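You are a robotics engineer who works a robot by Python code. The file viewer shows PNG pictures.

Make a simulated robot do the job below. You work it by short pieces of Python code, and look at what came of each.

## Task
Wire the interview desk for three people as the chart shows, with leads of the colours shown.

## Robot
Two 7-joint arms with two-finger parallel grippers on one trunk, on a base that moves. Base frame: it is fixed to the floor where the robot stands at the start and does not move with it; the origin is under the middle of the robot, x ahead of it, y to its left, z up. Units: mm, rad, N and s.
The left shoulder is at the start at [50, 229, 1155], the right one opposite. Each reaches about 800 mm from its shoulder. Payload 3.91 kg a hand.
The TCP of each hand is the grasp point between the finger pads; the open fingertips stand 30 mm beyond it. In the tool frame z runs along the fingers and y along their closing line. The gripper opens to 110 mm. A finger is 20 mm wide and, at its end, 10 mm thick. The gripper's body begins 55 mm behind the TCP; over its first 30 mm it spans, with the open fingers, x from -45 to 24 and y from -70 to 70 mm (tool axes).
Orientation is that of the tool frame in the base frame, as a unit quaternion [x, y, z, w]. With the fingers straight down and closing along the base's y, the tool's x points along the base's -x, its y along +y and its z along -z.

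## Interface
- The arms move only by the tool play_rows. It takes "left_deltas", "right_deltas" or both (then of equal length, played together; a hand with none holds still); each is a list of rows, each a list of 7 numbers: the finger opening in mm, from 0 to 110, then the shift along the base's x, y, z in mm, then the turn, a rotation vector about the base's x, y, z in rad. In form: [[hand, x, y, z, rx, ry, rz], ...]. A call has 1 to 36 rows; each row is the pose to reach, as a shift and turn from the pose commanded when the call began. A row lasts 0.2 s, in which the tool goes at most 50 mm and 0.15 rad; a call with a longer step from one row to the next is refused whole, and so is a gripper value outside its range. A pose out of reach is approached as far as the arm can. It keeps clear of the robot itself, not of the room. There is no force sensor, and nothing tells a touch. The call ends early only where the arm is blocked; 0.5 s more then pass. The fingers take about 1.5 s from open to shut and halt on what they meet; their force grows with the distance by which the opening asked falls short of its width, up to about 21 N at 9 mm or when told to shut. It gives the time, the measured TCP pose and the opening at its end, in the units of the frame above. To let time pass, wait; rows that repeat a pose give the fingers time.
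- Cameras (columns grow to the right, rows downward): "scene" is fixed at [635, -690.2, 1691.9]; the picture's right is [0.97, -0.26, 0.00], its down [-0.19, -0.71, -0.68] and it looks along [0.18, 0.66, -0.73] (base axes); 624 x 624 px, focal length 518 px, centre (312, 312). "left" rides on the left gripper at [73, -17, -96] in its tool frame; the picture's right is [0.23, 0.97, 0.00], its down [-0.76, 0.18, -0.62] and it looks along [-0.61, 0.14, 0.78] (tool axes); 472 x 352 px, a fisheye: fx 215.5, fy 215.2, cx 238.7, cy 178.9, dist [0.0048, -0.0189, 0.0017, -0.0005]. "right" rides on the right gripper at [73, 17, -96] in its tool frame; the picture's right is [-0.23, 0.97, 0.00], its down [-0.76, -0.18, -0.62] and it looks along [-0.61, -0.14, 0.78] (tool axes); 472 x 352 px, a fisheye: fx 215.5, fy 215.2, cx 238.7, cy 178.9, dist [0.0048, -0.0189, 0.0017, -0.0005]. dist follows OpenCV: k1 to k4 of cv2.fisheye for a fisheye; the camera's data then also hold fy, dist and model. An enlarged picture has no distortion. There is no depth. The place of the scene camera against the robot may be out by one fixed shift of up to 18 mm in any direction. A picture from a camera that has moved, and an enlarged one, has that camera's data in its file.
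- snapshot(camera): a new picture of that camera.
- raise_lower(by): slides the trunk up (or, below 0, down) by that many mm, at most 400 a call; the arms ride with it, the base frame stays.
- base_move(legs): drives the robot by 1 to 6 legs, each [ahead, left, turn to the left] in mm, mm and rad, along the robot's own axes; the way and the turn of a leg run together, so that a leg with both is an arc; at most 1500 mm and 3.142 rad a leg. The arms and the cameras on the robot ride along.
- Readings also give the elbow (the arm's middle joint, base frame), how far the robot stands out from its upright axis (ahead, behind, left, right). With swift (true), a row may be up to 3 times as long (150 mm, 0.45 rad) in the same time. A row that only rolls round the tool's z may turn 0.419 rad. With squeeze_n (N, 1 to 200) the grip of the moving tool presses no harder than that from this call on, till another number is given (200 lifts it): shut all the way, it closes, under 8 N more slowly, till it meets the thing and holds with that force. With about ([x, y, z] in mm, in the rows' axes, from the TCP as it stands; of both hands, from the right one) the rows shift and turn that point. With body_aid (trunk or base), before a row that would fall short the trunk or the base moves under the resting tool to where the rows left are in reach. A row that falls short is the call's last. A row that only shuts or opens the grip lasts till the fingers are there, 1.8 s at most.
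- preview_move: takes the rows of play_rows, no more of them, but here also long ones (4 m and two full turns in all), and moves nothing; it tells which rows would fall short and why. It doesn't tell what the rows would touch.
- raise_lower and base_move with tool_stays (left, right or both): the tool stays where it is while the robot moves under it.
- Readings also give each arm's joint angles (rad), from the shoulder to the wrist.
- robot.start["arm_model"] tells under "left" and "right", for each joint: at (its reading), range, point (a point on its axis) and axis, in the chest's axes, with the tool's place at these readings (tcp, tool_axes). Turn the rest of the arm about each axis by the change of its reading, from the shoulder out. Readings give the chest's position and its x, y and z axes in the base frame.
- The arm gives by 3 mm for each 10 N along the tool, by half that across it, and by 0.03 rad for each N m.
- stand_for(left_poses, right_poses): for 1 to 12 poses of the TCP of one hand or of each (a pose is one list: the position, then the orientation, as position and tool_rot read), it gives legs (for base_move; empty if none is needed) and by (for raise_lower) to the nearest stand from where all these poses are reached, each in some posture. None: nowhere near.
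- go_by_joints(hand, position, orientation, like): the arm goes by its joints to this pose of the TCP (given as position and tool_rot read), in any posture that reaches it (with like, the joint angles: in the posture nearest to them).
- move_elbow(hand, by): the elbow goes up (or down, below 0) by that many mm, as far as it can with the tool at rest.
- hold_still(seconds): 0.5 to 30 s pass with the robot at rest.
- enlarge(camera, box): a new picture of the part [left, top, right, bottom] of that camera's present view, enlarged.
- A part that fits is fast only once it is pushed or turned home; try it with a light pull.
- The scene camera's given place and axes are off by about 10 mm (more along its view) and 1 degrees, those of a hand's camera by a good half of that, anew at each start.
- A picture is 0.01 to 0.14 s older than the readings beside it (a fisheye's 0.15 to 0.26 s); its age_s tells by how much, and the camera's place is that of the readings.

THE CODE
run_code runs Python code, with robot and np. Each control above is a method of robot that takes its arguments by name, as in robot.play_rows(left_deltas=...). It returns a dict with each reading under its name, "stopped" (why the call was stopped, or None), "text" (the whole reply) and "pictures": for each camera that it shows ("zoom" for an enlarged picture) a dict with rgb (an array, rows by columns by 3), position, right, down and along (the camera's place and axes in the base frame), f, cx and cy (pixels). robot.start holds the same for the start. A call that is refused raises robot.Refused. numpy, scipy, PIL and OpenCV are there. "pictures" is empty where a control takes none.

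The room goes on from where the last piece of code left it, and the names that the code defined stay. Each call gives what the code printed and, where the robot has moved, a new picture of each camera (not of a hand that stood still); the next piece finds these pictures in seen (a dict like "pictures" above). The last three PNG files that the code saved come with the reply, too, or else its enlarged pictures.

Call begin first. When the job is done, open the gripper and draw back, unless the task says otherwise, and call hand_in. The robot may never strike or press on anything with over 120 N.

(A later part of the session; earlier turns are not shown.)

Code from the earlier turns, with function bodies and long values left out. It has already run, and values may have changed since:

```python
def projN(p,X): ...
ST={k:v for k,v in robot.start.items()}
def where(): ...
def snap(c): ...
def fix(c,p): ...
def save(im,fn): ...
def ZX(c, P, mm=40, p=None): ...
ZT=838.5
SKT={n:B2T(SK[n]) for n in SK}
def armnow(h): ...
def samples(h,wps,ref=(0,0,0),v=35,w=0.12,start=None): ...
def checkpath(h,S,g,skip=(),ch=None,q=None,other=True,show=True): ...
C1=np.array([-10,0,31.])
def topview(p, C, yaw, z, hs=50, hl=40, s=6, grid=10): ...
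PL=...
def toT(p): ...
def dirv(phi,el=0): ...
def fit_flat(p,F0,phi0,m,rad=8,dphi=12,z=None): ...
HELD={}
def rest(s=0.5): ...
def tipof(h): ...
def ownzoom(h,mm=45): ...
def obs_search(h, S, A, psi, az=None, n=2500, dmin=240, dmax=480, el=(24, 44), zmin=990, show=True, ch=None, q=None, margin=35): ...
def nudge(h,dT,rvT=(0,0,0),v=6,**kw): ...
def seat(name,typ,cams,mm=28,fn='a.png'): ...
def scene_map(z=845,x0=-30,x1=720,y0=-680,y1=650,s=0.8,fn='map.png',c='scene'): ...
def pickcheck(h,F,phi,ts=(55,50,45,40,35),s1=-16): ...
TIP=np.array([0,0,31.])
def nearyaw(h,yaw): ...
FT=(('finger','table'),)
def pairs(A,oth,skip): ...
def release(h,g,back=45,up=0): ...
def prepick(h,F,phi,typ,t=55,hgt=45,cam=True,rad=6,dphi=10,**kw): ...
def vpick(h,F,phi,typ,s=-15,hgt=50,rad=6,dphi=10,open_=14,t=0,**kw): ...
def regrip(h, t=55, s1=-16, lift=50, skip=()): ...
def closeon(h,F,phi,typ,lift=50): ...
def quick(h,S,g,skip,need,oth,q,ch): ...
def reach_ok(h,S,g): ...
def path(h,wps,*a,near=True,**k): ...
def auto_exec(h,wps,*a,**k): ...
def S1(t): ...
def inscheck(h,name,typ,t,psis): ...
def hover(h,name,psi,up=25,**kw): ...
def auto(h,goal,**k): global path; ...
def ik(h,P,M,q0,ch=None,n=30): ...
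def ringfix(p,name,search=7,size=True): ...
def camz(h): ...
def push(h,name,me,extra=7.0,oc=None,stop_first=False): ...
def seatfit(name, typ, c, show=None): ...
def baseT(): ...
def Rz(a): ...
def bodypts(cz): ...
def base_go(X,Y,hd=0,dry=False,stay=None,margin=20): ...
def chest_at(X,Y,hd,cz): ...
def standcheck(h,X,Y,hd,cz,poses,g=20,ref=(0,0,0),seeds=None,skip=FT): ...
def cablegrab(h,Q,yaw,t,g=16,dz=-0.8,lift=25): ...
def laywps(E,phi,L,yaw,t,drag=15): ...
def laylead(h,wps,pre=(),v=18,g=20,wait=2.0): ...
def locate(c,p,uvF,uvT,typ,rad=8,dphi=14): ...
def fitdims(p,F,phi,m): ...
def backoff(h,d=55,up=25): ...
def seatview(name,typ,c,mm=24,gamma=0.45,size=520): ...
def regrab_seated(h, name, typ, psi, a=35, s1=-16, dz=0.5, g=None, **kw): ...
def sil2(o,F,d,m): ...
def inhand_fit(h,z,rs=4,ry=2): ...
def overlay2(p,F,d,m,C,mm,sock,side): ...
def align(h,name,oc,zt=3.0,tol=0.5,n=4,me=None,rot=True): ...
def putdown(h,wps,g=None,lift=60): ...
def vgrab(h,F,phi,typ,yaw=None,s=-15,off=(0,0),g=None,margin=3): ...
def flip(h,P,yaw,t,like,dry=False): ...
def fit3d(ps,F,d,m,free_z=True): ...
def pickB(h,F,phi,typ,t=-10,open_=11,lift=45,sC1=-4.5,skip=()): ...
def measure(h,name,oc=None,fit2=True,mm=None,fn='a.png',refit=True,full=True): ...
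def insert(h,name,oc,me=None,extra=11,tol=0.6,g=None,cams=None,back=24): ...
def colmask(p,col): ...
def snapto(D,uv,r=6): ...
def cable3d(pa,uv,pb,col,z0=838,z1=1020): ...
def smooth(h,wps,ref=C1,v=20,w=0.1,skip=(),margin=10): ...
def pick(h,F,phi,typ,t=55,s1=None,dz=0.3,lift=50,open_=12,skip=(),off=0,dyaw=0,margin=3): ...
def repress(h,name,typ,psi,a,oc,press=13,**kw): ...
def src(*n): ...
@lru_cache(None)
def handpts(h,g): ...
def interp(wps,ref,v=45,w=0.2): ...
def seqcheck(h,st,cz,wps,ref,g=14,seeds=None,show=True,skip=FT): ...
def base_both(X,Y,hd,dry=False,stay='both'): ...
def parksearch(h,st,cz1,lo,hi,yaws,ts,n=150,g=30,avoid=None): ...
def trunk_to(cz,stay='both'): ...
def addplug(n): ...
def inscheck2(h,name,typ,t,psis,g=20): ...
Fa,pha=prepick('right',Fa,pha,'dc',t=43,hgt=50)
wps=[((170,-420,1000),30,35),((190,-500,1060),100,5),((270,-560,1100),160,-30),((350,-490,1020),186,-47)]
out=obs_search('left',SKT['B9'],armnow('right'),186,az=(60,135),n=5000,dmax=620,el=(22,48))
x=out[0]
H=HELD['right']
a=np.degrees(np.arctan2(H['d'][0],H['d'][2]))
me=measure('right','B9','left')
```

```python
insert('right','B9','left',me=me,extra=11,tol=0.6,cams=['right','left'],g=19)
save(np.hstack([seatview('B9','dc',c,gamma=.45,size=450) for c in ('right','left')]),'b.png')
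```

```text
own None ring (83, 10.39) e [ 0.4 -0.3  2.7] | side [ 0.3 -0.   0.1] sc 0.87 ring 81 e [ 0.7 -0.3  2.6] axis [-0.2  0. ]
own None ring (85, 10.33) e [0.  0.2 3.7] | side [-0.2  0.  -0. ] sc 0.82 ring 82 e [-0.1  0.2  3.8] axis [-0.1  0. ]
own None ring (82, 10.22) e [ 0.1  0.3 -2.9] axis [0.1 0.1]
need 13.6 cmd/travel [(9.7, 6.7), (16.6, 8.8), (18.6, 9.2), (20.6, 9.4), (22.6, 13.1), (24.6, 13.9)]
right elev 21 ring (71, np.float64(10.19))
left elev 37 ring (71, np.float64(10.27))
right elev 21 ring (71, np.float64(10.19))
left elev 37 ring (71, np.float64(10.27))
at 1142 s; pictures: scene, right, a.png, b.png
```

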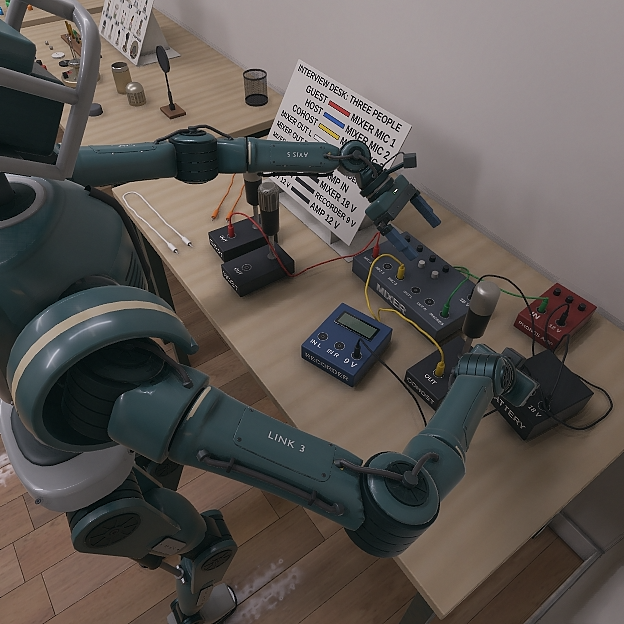

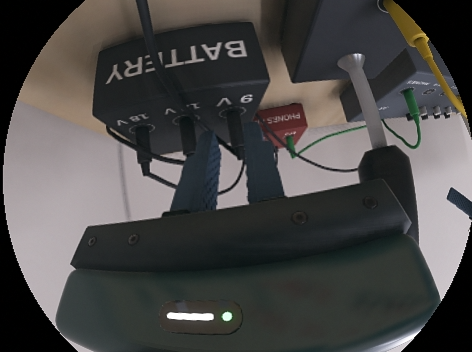

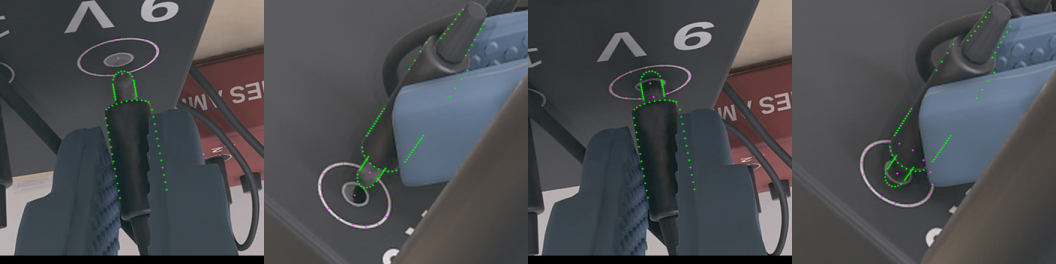

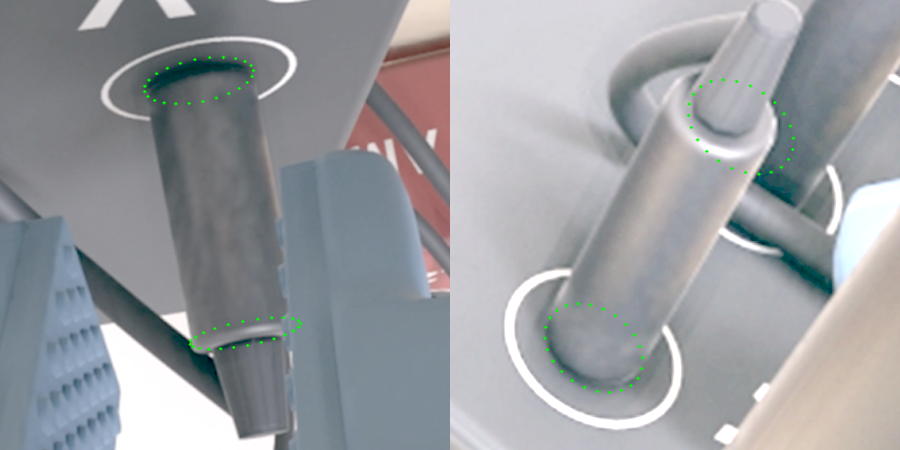

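```python
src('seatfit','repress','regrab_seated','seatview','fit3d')
print(HELD['right'])
for c in('right','left'): print(c,seatfit('B9','dc',c), seatfit('B12','dc',c))
```

```text
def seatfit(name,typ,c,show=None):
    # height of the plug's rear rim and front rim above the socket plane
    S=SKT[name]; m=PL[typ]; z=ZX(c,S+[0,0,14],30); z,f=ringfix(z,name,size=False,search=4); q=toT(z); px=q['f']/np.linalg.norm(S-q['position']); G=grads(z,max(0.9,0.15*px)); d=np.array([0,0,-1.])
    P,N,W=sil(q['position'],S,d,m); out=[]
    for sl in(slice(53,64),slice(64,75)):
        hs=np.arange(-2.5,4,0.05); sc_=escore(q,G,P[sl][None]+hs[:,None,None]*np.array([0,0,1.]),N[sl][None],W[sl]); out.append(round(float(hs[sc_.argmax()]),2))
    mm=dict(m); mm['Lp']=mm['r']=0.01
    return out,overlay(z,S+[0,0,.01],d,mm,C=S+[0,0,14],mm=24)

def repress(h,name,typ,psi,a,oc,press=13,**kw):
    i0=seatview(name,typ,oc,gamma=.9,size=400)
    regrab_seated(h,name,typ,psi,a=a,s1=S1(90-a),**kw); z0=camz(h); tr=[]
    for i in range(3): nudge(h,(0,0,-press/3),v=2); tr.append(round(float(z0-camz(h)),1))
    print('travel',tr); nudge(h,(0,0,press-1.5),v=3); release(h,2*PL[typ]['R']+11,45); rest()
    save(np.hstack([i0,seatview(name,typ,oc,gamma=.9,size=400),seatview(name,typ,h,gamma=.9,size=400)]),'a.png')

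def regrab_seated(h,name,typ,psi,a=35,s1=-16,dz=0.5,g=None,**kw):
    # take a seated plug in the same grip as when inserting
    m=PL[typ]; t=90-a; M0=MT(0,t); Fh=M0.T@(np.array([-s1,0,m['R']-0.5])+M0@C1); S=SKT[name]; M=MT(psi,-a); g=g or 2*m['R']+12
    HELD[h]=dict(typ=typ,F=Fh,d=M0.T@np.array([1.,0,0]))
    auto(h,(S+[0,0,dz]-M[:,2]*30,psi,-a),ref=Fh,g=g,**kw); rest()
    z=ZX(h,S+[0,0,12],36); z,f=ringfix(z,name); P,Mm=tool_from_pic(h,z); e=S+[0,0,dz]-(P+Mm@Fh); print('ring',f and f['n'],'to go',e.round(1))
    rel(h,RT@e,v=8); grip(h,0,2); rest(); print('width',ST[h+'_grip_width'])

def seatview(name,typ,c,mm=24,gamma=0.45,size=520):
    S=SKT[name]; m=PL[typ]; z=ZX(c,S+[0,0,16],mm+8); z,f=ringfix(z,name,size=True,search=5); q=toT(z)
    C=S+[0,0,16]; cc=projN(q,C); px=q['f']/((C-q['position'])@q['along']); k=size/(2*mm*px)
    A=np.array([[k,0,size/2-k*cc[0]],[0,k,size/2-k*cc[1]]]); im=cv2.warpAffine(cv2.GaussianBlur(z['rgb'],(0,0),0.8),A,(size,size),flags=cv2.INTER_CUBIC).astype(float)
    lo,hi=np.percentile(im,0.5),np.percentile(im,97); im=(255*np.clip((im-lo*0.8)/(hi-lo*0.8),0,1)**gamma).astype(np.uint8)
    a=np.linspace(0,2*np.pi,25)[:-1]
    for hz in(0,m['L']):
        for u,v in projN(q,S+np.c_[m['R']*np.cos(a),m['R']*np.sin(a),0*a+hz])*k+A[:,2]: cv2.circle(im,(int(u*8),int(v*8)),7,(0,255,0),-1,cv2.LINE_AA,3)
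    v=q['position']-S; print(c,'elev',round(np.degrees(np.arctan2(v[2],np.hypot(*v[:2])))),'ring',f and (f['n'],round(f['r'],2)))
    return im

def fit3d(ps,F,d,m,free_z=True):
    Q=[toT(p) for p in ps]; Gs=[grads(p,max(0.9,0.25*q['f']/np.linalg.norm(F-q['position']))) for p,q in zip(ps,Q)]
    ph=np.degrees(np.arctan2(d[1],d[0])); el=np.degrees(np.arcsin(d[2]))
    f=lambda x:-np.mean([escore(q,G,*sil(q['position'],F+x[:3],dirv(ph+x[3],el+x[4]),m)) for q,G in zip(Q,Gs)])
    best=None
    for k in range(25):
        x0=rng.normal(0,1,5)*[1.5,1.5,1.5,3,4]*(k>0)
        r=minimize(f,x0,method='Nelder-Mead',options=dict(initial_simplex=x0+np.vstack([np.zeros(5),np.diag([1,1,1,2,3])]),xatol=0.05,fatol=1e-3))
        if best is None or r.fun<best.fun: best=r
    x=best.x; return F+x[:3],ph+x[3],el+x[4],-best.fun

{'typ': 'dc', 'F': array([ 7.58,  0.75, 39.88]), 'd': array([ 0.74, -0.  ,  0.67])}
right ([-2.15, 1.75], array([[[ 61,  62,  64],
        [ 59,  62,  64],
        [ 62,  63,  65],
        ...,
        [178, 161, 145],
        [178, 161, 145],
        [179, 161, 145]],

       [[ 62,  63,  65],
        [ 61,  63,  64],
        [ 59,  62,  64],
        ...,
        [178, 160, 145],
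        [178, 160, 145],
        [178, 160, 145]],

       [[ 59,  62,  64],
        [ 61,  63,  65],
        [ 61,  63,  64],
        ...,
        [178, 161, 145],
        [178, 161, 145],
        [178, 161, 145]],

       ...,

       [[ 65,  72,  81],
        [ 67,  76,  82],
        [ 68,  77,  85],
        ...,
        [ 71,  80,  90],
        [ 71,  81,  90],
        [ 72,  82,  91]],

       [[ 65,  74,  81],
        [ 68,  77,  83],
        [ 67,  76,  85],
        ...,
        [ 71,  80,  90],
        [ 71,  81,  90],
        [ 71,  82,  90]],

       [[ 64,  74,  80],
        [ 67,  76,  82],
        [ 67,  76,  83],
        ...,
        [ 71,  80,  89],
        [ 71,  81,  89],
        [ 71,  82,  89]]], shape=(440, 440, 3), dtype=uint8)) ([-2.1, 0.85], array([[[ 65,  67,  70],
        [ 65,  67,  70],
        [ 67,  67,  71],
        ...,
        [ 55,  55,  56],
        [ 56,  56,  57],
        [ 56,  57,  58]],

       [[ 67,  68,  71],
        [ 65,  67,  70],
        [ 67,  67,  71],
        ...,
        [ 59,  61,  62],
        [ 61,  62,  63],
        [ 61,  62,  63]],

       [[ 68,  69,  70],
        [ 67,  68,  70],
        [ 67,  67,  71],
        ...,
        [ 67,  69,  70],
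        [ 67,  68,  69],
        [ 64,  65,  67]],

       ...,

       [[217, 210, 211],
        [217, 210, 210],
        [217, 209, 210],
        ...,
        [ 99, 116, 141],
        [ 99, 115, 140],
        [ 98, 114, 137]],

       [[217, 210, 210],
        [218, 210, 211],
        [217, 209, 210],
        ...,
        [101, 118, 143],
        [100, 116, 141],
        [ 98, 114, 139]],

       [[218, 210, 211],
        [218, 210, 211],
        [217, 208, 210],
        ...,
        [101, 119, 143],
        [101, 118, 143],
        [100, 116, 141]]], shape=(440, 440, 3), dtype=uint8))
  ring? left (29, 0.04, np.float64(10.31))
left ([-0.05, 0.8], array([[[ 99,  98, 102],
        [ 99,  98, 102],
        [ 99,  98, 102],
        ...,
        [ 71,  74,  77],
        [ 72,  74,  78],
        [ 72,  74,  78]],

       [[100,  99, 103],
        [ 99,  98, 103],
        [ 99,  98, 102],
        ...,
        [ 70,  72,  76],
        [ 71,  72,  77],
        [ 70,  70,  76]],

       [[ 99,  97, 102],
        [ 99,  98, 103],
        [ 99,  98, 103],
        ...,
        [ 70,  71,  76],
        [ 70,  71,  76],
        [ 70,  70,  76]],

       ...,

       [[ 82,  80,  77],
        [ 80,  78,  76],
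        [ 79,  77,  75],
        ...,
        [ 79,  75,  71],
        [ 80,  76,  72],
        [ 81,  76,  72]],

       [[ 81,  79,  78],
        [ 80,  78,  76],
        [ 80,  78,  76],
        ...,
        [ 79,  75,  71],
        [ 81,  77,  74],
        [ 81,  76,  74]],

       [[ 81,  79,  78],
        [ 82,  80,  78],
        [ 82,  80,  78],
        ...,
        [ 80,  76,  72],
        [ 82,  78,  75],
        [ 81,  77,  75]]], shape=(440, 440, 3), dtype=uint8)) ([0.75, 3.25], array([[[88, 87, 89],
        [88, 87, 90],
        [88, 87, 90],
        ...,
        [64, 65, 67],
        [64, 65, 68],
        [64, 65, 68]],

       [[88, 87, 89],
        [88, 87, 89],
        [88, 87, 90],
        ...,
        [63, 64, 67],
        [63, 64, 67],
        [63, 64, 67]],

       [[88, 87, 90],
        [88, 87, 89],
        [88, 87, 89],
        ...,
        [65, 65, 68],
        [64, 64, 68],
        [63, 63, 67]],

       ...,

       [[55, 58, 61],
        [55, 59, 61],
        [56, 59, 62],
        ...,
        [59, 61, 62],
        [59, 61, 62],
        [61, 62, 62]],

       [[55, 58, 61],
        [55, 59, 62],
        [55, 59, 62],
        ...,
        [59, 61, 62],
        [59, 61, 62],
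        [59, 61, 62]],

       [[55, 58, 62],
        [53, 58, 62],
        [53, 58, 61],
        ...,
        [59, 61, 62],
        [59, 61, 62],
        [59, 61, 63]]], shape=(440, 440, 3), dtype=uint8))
at 1142 s; pictures: 2120_zoom.png, 2122_zoom.png, 2124_zoom.png
```

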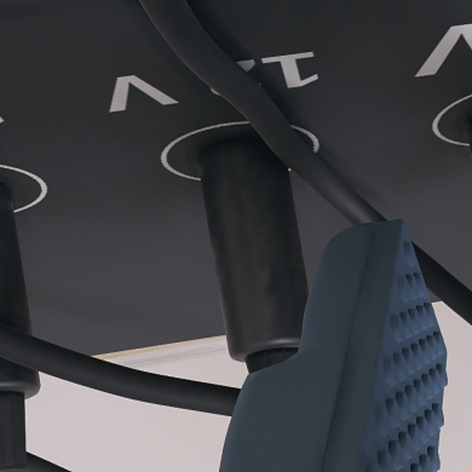

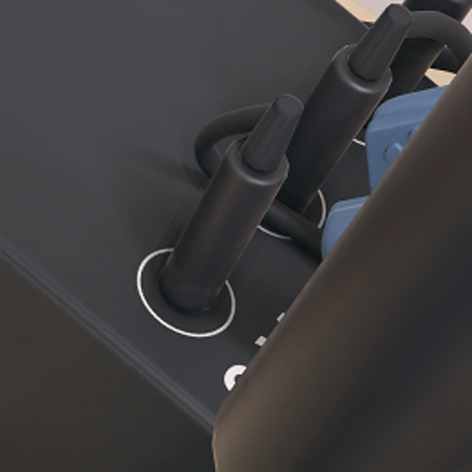

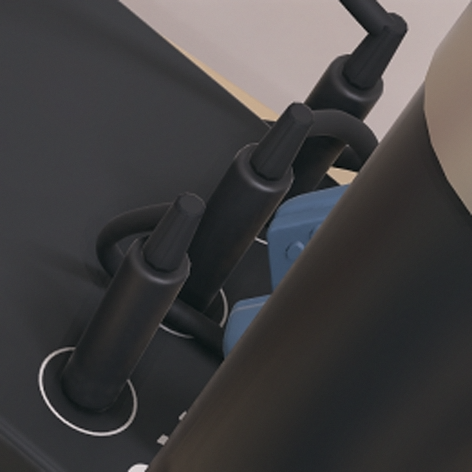

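```python
repress('right','B9','dc',186,47,'left',press=13,g=19,margin=5,dz=0.8)
save(np.hstack([seatview('B9','dc',c,gamma=.45,size=450) for c in ('right','left')]),'b.png')
```

```text
left elev 37 ring (71, np.float64(10.27))
plan [([362, -460, 920], 186, -47)]
right rows 1 ik 0.1 [(15, 'finger', 'p_B12b', 0), (18, 'finger', 'p_B12', 0), (26, 'finger', 'bat', 0), (35, 'body', 'comic', 0)] q [ 1.1  0.9 -1.5  1.3 -2.2  0.5 -2.5]
  now [(17, 'finger', 'p_B12b'), (19, 'finger', 'p_B12')]
ring 72 to go [ 23.1   1.9 -18. ]
width 10.4
travel [0.7, 1.4, 1.7]
left elev 37 ring (72, np.float64(10.26))
right elev 26 ring (71, np.float64(10.29))
right elev 26 ring (71, np.float64(10.29))
left elev 37 ring (72, np.float64(10.26))
at 1154 s; pictures: scene, right, a.png, b.png
```

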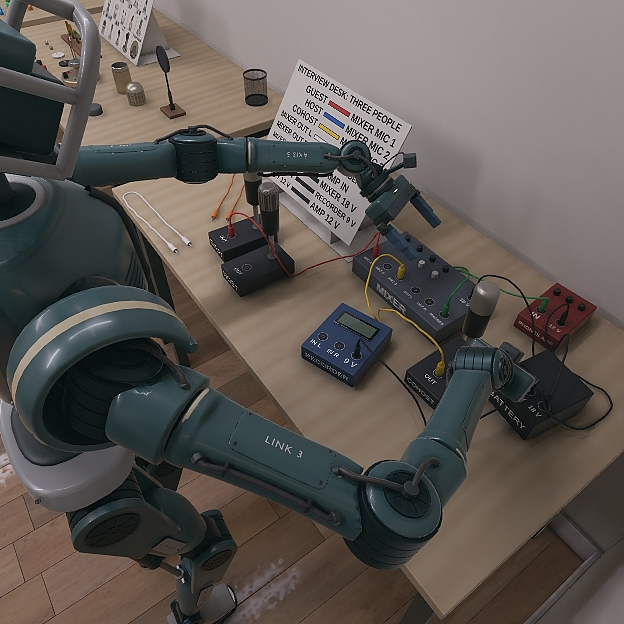

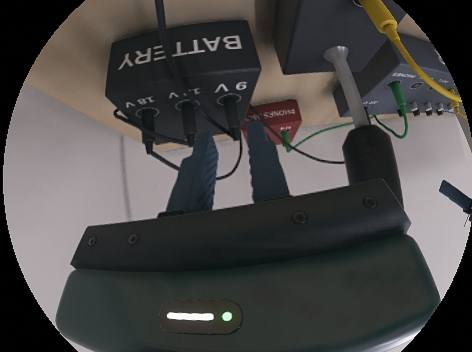

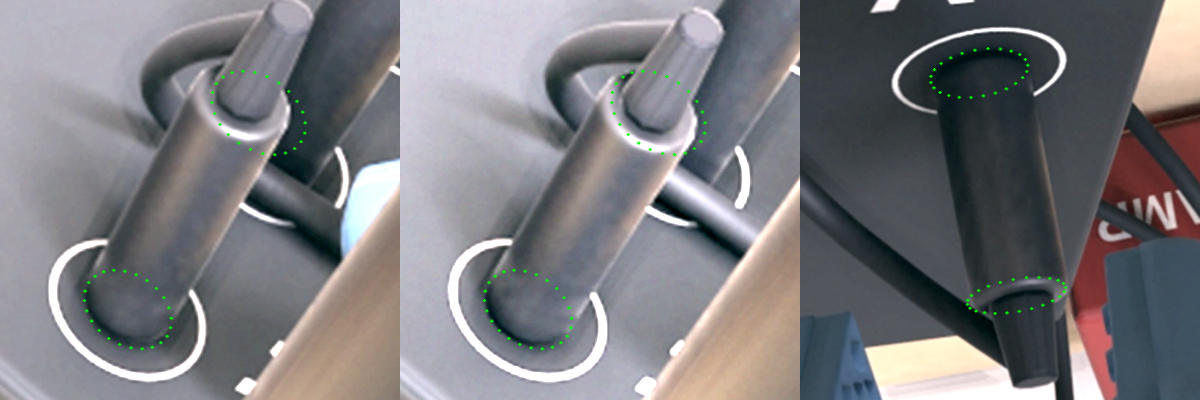

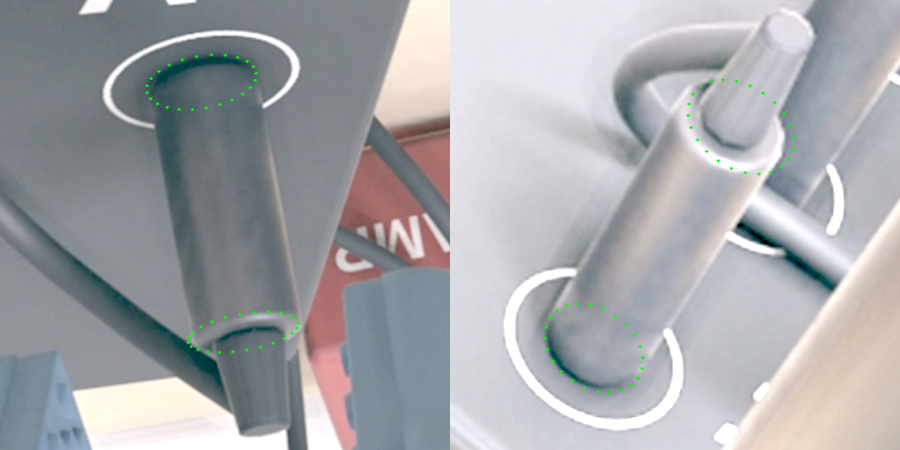

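```python
addplug('B9')
backoff('right',30,45)
path('right',[((250,-500,1080),130,-10),((190,-450,1140),40,30),((170,-400,1190),20,45)],g=30,v=32)
path('left',[((280,-120,1160),-50,40),((170,20,1200),-20,35)],g=60,v=32)
base_go(-300,280,0); where()
scene_map()
```

```text
right rows 4 ik 0.1 [(38, 'finger', 'p_B12b', 0), (39, 'finger', 'p_B9', 0)] q [ 1.3  1.1 -1.5  1.6 -2.1  0.7 -2.5]
right rows 29 ik 0.1 [] q [ 1.6  1.4 -1.4  2.2 -1.8  1.1  0.5]
left rows 11 ik 0.2 [] q [ 1.9  0.8 -1.6  2.1 -1.8  1.3  1. ]
base way [(89, ('leftfinger', 'hostmic')), (90, ('rightupper', 'wallR')), (92, ('rightfore', 'wallR'))]
base [-305.7  278.9    1. ]
left T [ 165.3  405.5 1200.4] z [ 0.54 -0.2  -0.82] x [ 0.77 -0.27  0.58] g 60.4 elb [ -58.  721. 1365.] q [ 2.08  0.81 -1.8   2.1  -1.7   1.16  1.  ]
right T [ 170.1  -12.4 1187.4] z [ 0.66  0.26 -0.71] x [0.66 0.25 0.71] g 29.6 elb [-171. -255. 1243.] q [ 1.25  1.38 -0.98  2.16 -1.79  1.12  0.45]
base T [-306.  279.] hd 1.0 chest z 1254.7 t 1169.0
at 1169 s; pictures: scene, right, left, map.png
```

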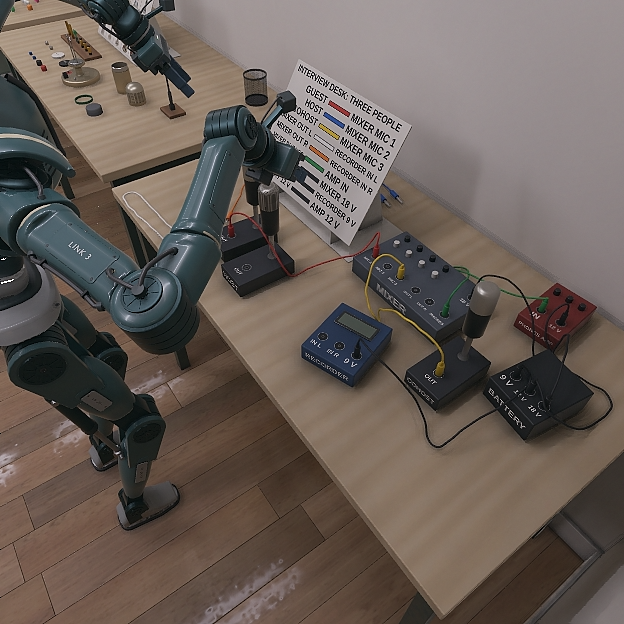

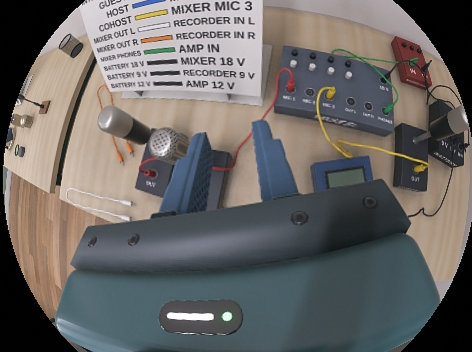

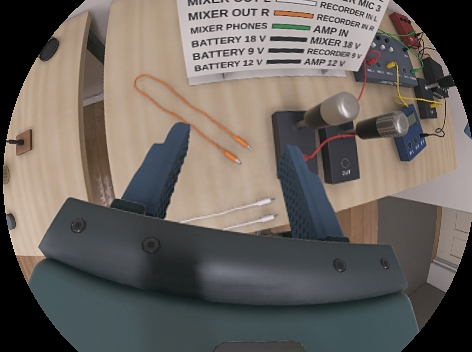

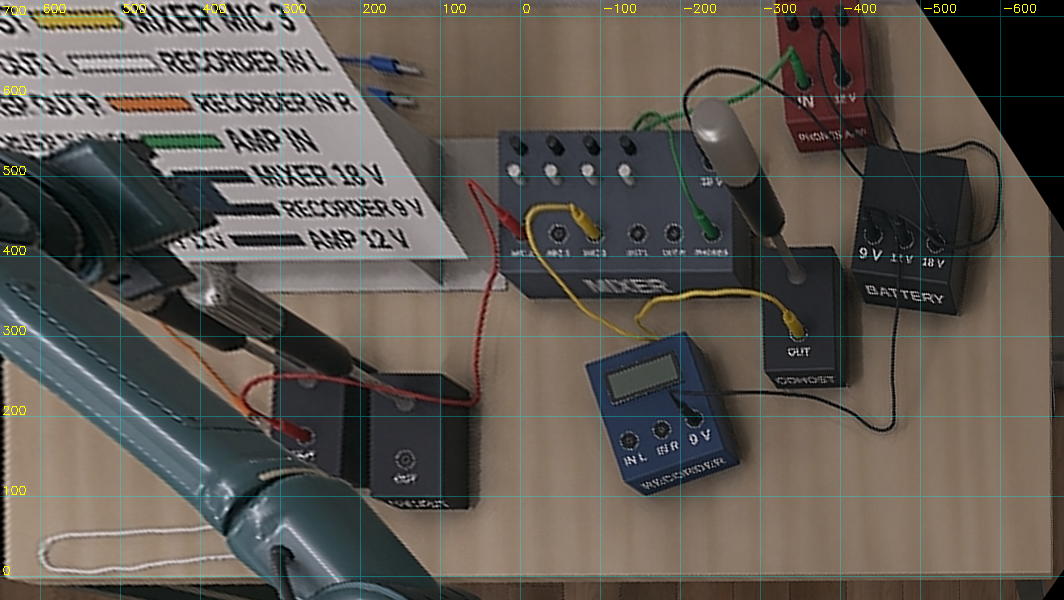

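```python
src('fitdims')
auto('left',((190,375,ZT+70),-135,5),g=70,ref=TIP); rest()
z=ZX('left',np.array([185,350,845.]),60); save(topview(z,(195,360),-135,ZT+6,hs=55,hl=55,s=7),'a.png'); where()
```

```text
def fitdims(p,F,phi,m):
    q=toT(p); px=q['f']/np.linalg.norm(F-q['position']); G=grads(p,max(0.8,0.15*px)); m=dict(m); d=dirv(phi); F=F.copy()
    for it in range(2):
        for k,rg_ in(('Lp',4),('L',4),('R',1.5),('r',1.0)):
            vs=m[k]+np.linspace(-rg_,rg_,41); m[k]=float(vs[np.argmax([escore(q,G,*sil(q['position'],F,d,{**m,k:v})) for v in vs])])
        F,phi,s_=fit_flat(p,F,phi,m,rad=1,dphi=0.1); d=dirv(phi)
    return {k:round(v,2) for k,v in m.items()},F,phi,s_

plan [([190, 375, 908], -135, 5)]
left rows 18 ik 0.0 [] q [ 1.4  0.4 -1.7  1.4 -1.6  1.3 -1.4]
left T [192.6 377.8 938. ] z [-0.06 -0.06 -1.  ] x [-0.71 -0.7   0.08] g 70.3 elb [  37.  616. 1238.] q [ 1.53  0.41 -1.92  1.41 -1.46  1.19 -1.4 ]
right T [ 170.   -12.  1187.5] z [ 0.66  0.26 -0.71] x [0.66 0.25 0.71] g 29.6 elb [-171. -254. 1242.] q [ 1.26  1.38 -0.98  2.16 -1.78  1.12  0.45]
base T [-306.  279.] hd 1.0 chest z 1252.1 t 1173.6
at 1174 s; pictures: scene, left, a.png
```

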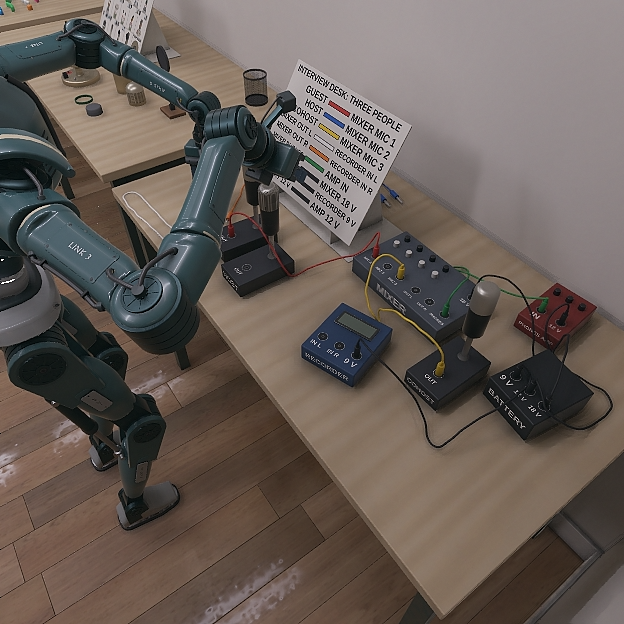

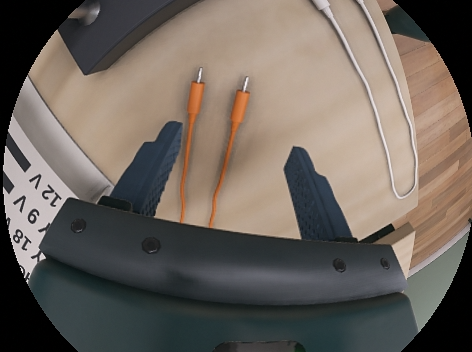

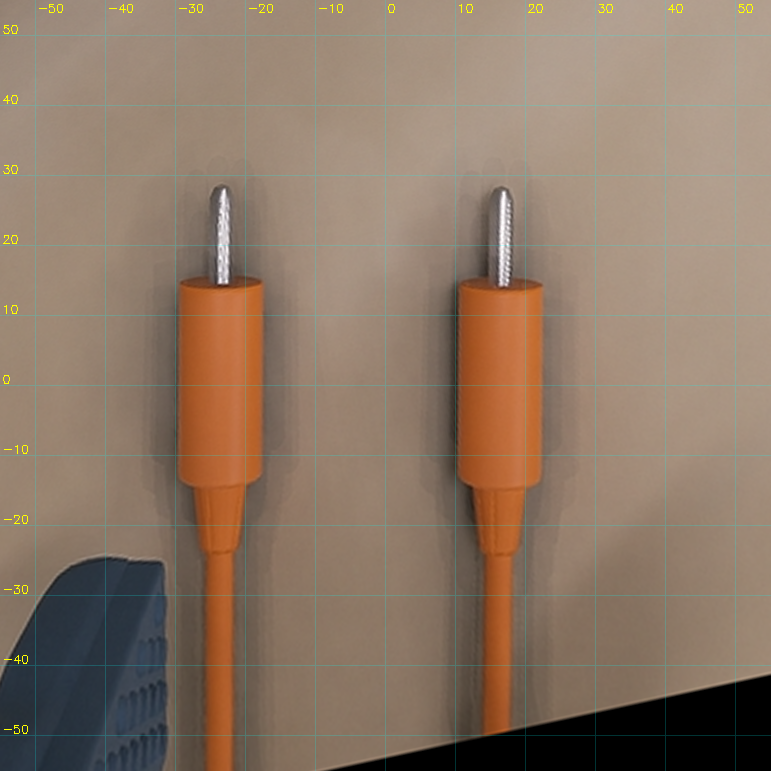

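```python
Fo=np.array([172.8,361,844.2]); z=ZX('left',Fo,36); Fo,pho,s_=fit_flat(z,Fo,-135.3,PL['mini'],rad=3,dphi=3); print(Fo,pho,s_)
print(fitdims(z,Fo,pho,PL['mini']))
pickcheck('left',Fo,pho,(52,48,45))
for n in('OUTR','OUTL'):
  for t in(50,45): inscheck2('left',n,'mini',t,(150,165,180,190))
Qp=Fo-16*dirv(pho); Qp[2]=ZT
seqcheck('left',baseT(),1252,[(Qp+[0,0,50],pho,48),(Qp,pho,48),(Qp+[0,0,120],pho,45),((150,380,1200),-150,0),((130,380,1450),-170,-40)],C1,seeds=[ST['left_joint angles']])
```

```text
[173.43 361.11 844.15] -134.53799511071878 1.35
({'R': 5.88, 'L': 27.7, 'r': 1.8, 'Lp': 13.5}, array([173.3 , 361.04, 844.38]), -134.25124722990532, 1.49)
52 [(26, 'body', 'table'), (40, 'body', 'chart'), (59, 'wrist', 'chart')]
48 [(33, 'body', 'table'), (46, 'body', 'chart'), (65, 'wrist', 'chart')]
45 [(37, 'body', 'table'), (52, 'body', 'chart'), (70, 'wrist', 'chart')]
left OUTR 50 150 [(19, 'finger', 'p_PHONES'), (29, 'body', 'p_MIC3'), (43, 'finger', 'p_MIC3')]
left OUTR 50 165 [(17, 'finger', 'p_PHONES'), (45, 'body', 'p_MIC3'), (51, 'cam', 'rec')]
left OUTR 50 180 [(14, 'finger', 'p_PHONES'), (46, 'cam', 'p_R9'), (51, 'cam', 'rec')]
left OUTR 50 190 [(10, 'finger', 'p_PHONES'), (43, 'body', 'comic'), (53, 'cam', 'p_R9')]
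left OUTR 45 150 [(19, 'finger', 'p_PHONES'), (29, 'body', 'p_MIC3'), (38, 'cam', 'rec')]
left OUTR 45 165 [(17, 'finger', 'p_PHONES'), (38, 'cam', 'rec'), (45, 'body', 'p_MIC3')]
left OUTR 45 180 [(16, 'finger', 'p_PHONES'), (36, 'cam', 'p_R9'), (38, 'cam', 'rec')]
left OUTR 45 190 [(11, 'finger', 'p_PHONES'), (42, 'cam', 'rec'), (43, 'body', 'comic')]
left OUTL 50 150 [(8, 'finger', 'p_MIC3'), (40, 'body', 'p_MIC3'), (46, 'body', 'p_MIC1')]
left OUTL 50 165 [(14, 'finger', 'p_MIC3'), (49, 'body', 'p_MIC3'), (51, 'cam', 'rec')]
left OUTL 50 180 [(19, 'finger', 'p_MIC3'), (51, 'cam', 'rec'), (54, 'finger', 'p_PHONES')]
left OUTL 50 190 [(23, 'finger', 'p_MIC3'), (50, 'body', 'p_PHONES'), (51, 'cam', 'rec')]
left OUTL 45 150 [(8, 'finger', 'p_MIC3'), (39, 'cam', 'rec'), (40, 'body', 'p_MIC3')]
left OUTL 45 165 [(14, 'finger', 'p_MIC3'), (38, 'cam', 'rec'), (50, 'body', 'p_MIC3')]
left OUTL 45 180 [(20, 'finger', 'p_MIC3'), (38, 'cam', 'rec'), (51, 'cam', 'p_R9')]
left OUTL 45 190 [(23, 'finger', 'p_MIC3'), (38, 'cam', 'rec'), (44, 'cam', 'p_R9')]
left (np.float64(-305.7506608743146), np.float64(279.0965843125276), np.float64(0.9740282517224004)) 1252 (np.float64(1.3), np.float64(0.92), (32, 'body', 'table'), array([ 1.2,  0.2, -1.7,  0.6, -0.9,  1.6, -2.1]), array([ 2.6,  0.4, -1.6,  1.6, -1.3,  1.8, -1.9]))
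at 1174 s; pictures: 2179_zoom.png
```

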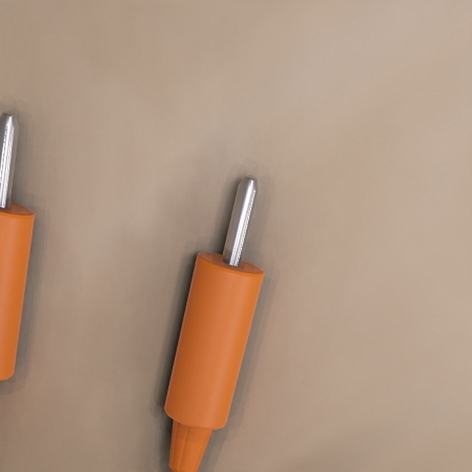

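```python
base_both(-275,280,0)
Fo,pho=prepick('left',Fo,pho,'mini',t=48,hgt=45)
pick('left',Fo,pho,'mini',t=48,lift=55,open_=11); where()
```

```text
left 0.1 [ 1.48  0.47 -1.84  1.55 -1.56  1.24 -1.29] (116.48857626057926, 'fore', 'guestmic') [  58.  634. 1222.]
right 0.0 [ 1.26  1.46 -0.98  2.25 -1.76  1.1   0.47] (285.50373264880625, 'fore', 'hostmic') [-172. -255. 1247.]
(162.0, 'trunk', 'table')
base [-271.8  274.5   -0.1]
plan [([183, 371, 884], -135, 48)]
left rows 7 ik 0.1 [] q [ 1.2  0.4 -1.6  1.  -0.9  1.5 -2. ]
plug [170.9 360.  844.2] -135.3 1.38
48 [(33, 'body', 'table'), (48, 'body', 'chart'), (64, 'wrist', 'chart')]
left rows 4 ik 0.0 [] q [ 1.1  0.4 -1.6  0.9 -1.   1.5 -2. ]
correct [ 1.3 -1.6] score 1.25
fit [171.3 357.5 844.2] -131.4 1.14
width 10.5 10.5 refit ([-0.02, -0.57, -0.18], 1.78) F [ 6.2 -0.7 42.3] d [ 0.67 -0.    0.75]
left T [197.  383.3 920.4] z [-0.53 -0.52 -0.67] x [-0.47 -0.47  0.75] g 10.5 elb [  52.  620. 1153.] q [ 1.22  0.44 -1.63  0.98 -0.91  1.49 -1.96]
right T [ 172.   -13.7 1187.8] z [ 0.66  0.26 -0.71] x [0.66 0.25 0.71] g 29.6 elb [-167. -258. 1246.] q [ 1.25  1.45 -0.97  2.25 -1.76  1.1   0.48]
base T [-272.  275.] hd -0.1 chest z 1253.3 t 1183.7
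at 1184 s; pictures: scene, left, a.png, b.png
```

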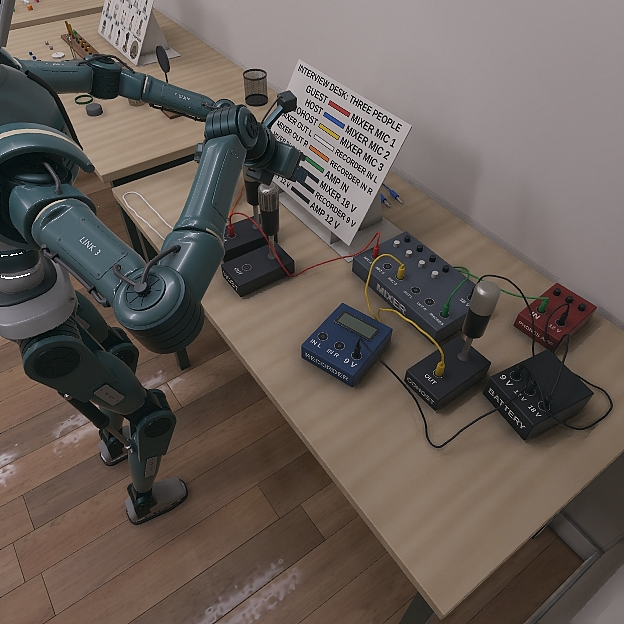

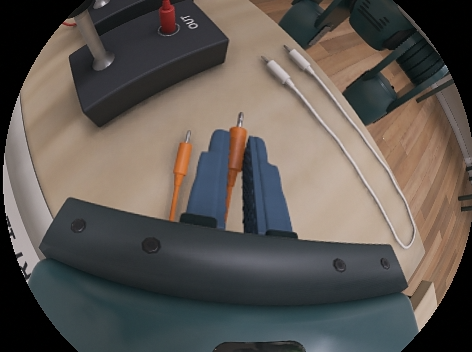

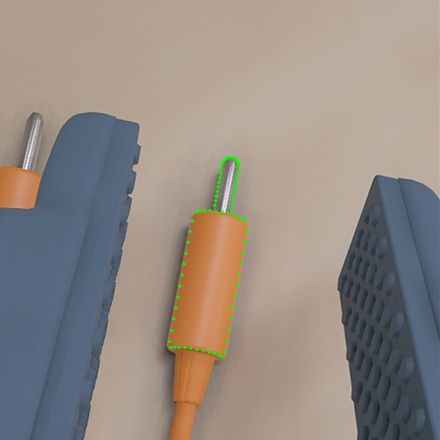

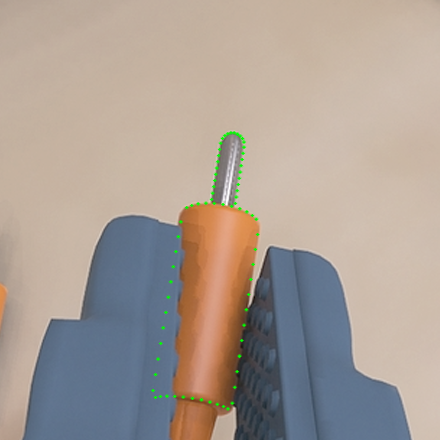

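```python
path('left',[((230,430,1000),-140,30),((250,470,1150),-150,0)],ref=C1,v=16)
trunk_to(1283)
path('left',[((240,460,1330),-165,-35),((200,440,1450),-170,-45)],ref=C1,v=12); rest(2); where()
save(ZX('right',np.array([200,420,1000.]),330)['rgb'],'a.png')
save(ZX('scene',np.array([200,420,1150.]),420)['rgb'],'b.png')
```

```text
left rows 20 ik 0.0 [] q [ 1.9  0.6 -1.7  1.5 -1.3  1.6 -1.8]
left 0.0 [ 1.89  0.65 -1.75  1.51 -1.32  1.61 -1.77] (300.0418453168092, 'fore', 'chart')
right 0.0 [ 1.18  1.47 -1.02  2.28 -1.85  1.01  0.51] (285.6142447093111, 'fore', 'hostmic')
left rows 29 ik 0.0 [] q [ 2.5  0.6 -1.6  1.7 -1.5  1.7 -1.9]
left T [ 171.4  435.8 1464.2] z [ 0.7   0.12 -0.71] x [-0.69 -0.12 -0.71] g 10.5 elb [ -47.  675. 1478.] q [ 2.42  0.64 -1.52  1.76 -1.56  1.76 -1.9 ]
right T [ 172.7  -13.5 1188.2] z [ 0.66  0.26 -0.71] x [0.66 0.25 0.71] g 29.6 elb [-176. -256. 1273.] q [ 1.18  1.47 -1.    2.27 -1.84  1.02  0.5 ]
base T [-272.  275.] hd -0.1 chest z 1279.1 t 1197.9
at 1200 s; pictures: scene, left, a.png, b.png
```

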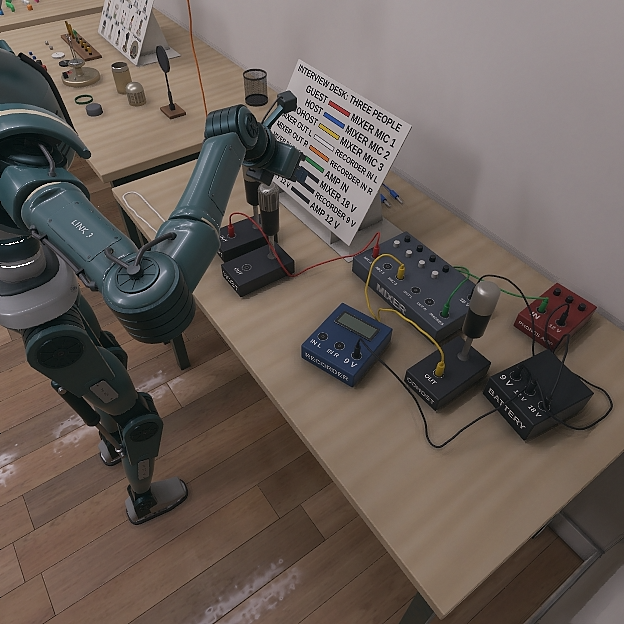

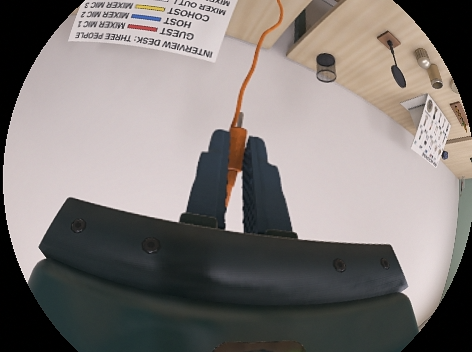

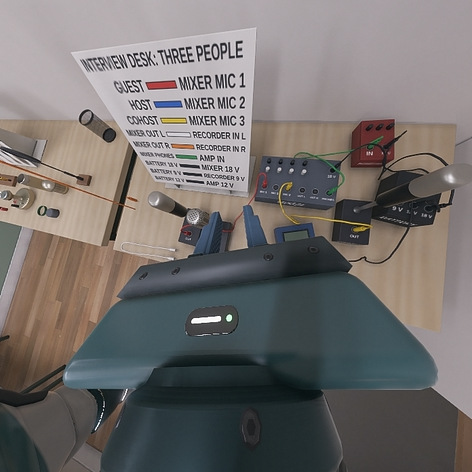

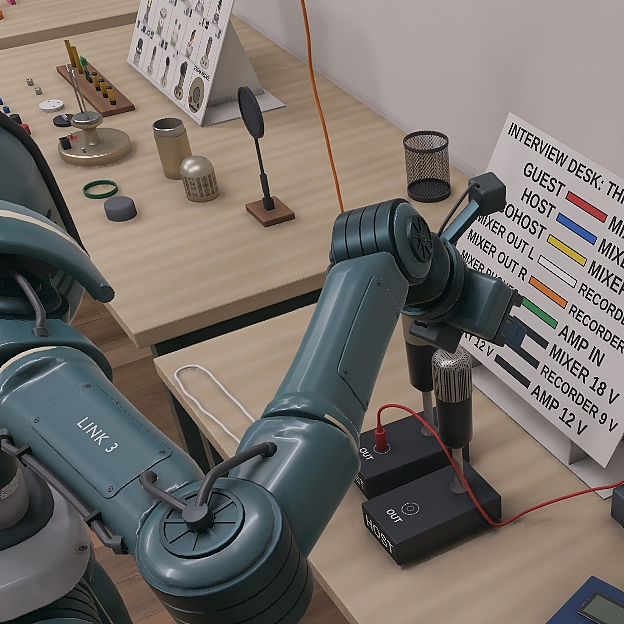

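```python
path('right',[((60,-40,1170),55,62)],g=110,v=30); rest(3)
p=fix('right',snap('right')); z=ZX('right',np.array([230,440,920.]),150); save(z['rgb'],'a.png')
save(ZX('scene',np.array([230,440,920.]),150)['rgb'],'b.png')
q=toT(z); print([ (zz,projN(q,np.array([230,440,zz])).round(0)) for zz in(840,900,950,1000)])
```

```text
right rows 6 ik 0.3 [] q [ 1.3  2.  -1.5  2.3 -0.6  0.7 -1.2]
[(840, array([308., 364.])), (900, array([283., 310.])), (950, array([259., 256.])), (1000, array([229., 192.]))]
at 1211 s; pictures: scene, right, a.png, b.png
```

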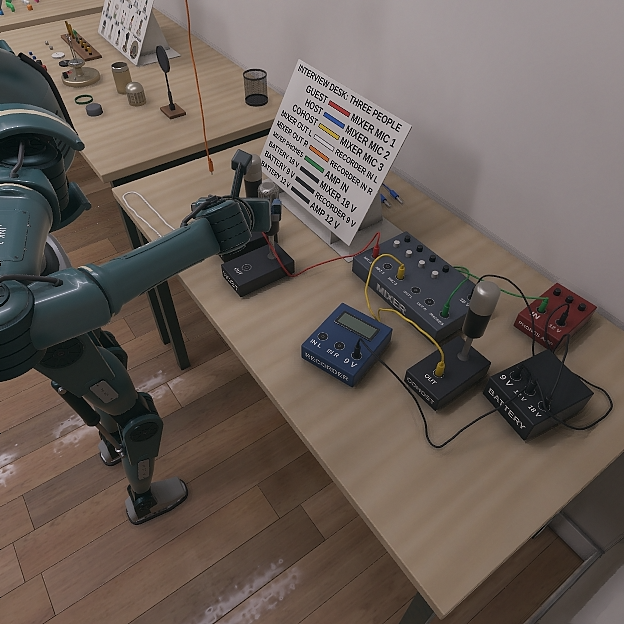

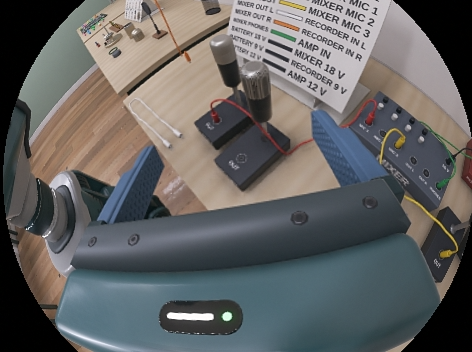

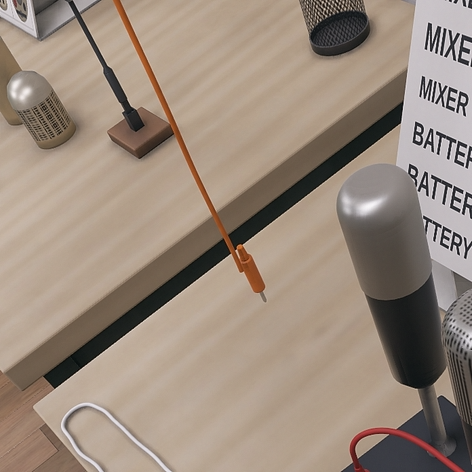

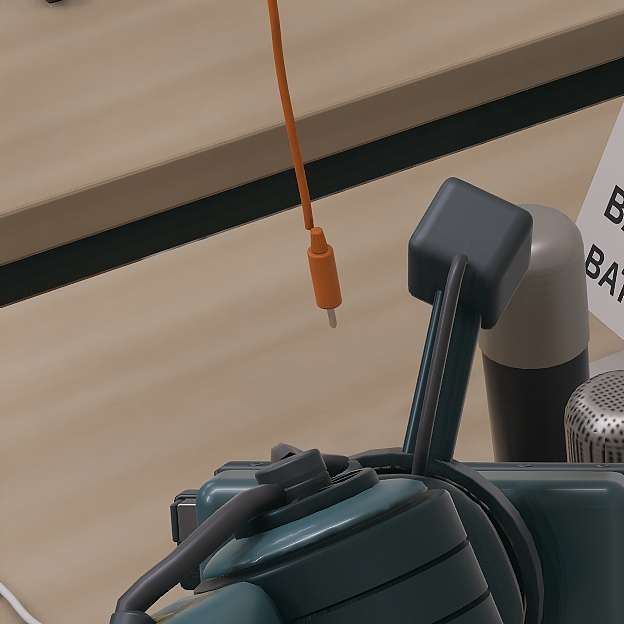

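```python
path('right',[((130,-20,1190),20,45)],g=30,v=30)
smooth('left',[((130,400,1460),-170,-45)],v=8)
base_go(-380,275,0); rest(4); where()
base_go(-380,-120,0); rest(2); where()
```

```text
right rows 6 ik 0.2 [] q [ 0.8  1.7 -0.6  2.4 -1.8  0.9  0.5]
left rows 11 ik 0.0 [] q [ 2.6  0.6 -1.5  1.8 -1.4  1.8 -1.7]
base way [(136, ('rightfinger', 'hostmic')), (159, ('trunk', 'table')), (203, ('rightbody', 'hostmic'))]
base [-374.1  275.3    0.1]
left T [  -5.9  396.7 1477. ] z [ 0.7   0.13 -0.7 ] x [-0.69 -0.13 -0.71] g 10.5 elb [-180.  653. 1509.] q [ 2.58  0.56 -1.52  1.83 -1.38  1.81 -1.72]
right T [  25.   -18.1 1189.9] z [ 0.66  0.24 -0.71] x [0.66 0.24 0.71] g 30.3 elb [-325. -262. 1296.] q [ 0.89  1.64 -0.72  2.41 -1.79  0.95  0.55]
base T [-374.  275.] hd 0.1 chest z 1280.2 t 1227.4
base way [(68, ('rightupper', 'wallR')), (70, ('rightfore', 'wallR')), (193, ('rightfinger', 'hostmic'))]
base [-384.2 -113.2   -0.1]
left T [  -9.4   11.7 1477. ] z [ 0.7   0.13 -0.7 ] x [-0.69 -0.13 -0.71] g 10.5 elb [-188.  266. 1511.] q [ 2.58  0.56 -1.52  1.83 -1.38  1.81 -1.72]
right T [  21.1 -402.9 1190.9] z [ 0.66  0.25 -0.71] x [0.66 0.25 0.71] g 30.3 elb [-329. -648. 1297.] q [ 0.89  1.64 -0.72  2.41 -1.79  0.95  0.55]
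base T [-384. -113.] hd -0.1 chest z 1281.0 t 1234.6
at 1235 s; pictures: scene, right, left
```

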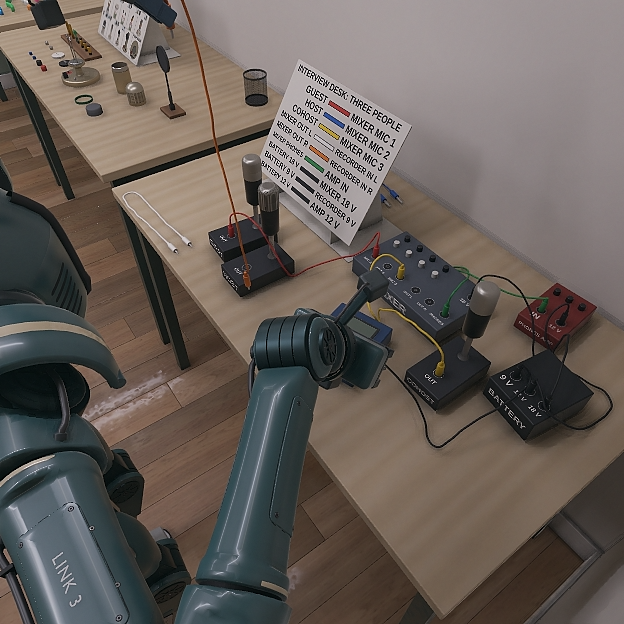

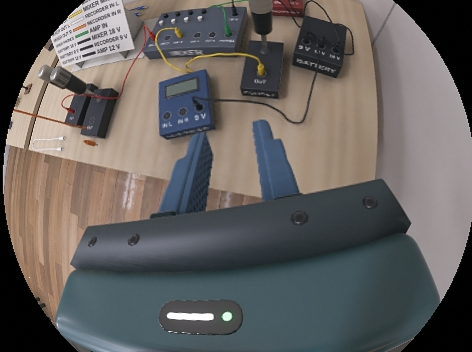

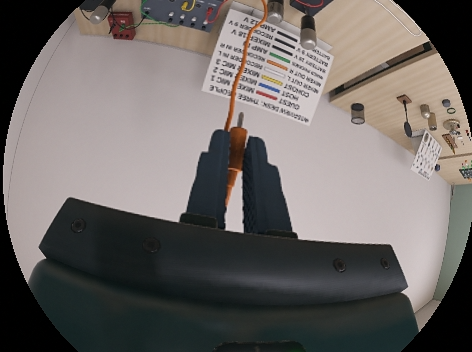

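```python
path('right',[((130,-520,1130),25,55)],g=110,v=30)
smooth('left',[((30,-130,1465),-170,-45)],v=8)
print(base_both(-270,-150,-15,dry=True))
x=seqcheck('left',(-270,-150,-15),1281,[((30,-130,1465),-170,-45),((60,-320,1440),-170,-45),((60,-330,1385),-170,-45),((60,-400,1320),-170,-45),((250,-280,1120),-180,-42),(SKT['OUTR']+[-8,0,60],-195,-42),(SKT['OUTR']+[-8,0,14],-195,-42)],C1,seeds=[ST['left_joint angles']],skip=FT+(('finger','mixer'),))
x=seqcheck('left',(-250,-160,-25),1281,[((30,-130,1465),-170,-45),((60,-320,1440),-170,-45),((60,-330,1385),-170,-45),((60,-400,1320),-170,-45),((250,-280,1120),-180,-42),(SKT['OUTR']+[-8,0,60],-195,-42),(SKT['OUTR']+[-8,0,14],-195,-42)],C1,seeds=[ST['left_joint angles']],skip=FT+(('finger','mixer'),))
```

```text
right rows 6 ik 0.1 [] q [ 0.8  1.5 -0.9  1.8 -1.4  0.5 -0.3]
left rows 19 ik 0.0 [] q [ 2.6  0.1 -1.6  1.5 -1.3  1.7 -1.6]
left 0.0 [ 2.83  0.37 -1.51  1.85 -1.05  1.97 -1.31] (345.35611476841945, 'upper', 'hostmic') [ -52.  126. 1563.]
right 0.0 [ 0.81  1.36 -0.89  2.09 -1.7   0.63 -0.03] (33.829876294782935, 'upper', 'wallR') [-295. -691. 1236.]
(137.10769327837056, 'trunk', 'table')
True
left (-270, -150, -15) 1281 (np.float64(38.0), np.float64(1.0), (24, 'finger', 'p_PHONES'), array([ 2.8,  0.4, -1.5,  1.9, -1. ,  2. , -1.3]), array([ 1.4,  0.3, -2. ,  1.3, -2.5,  0.8, -1.6]))
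at 1247 s; pictures: scene, right, left
```

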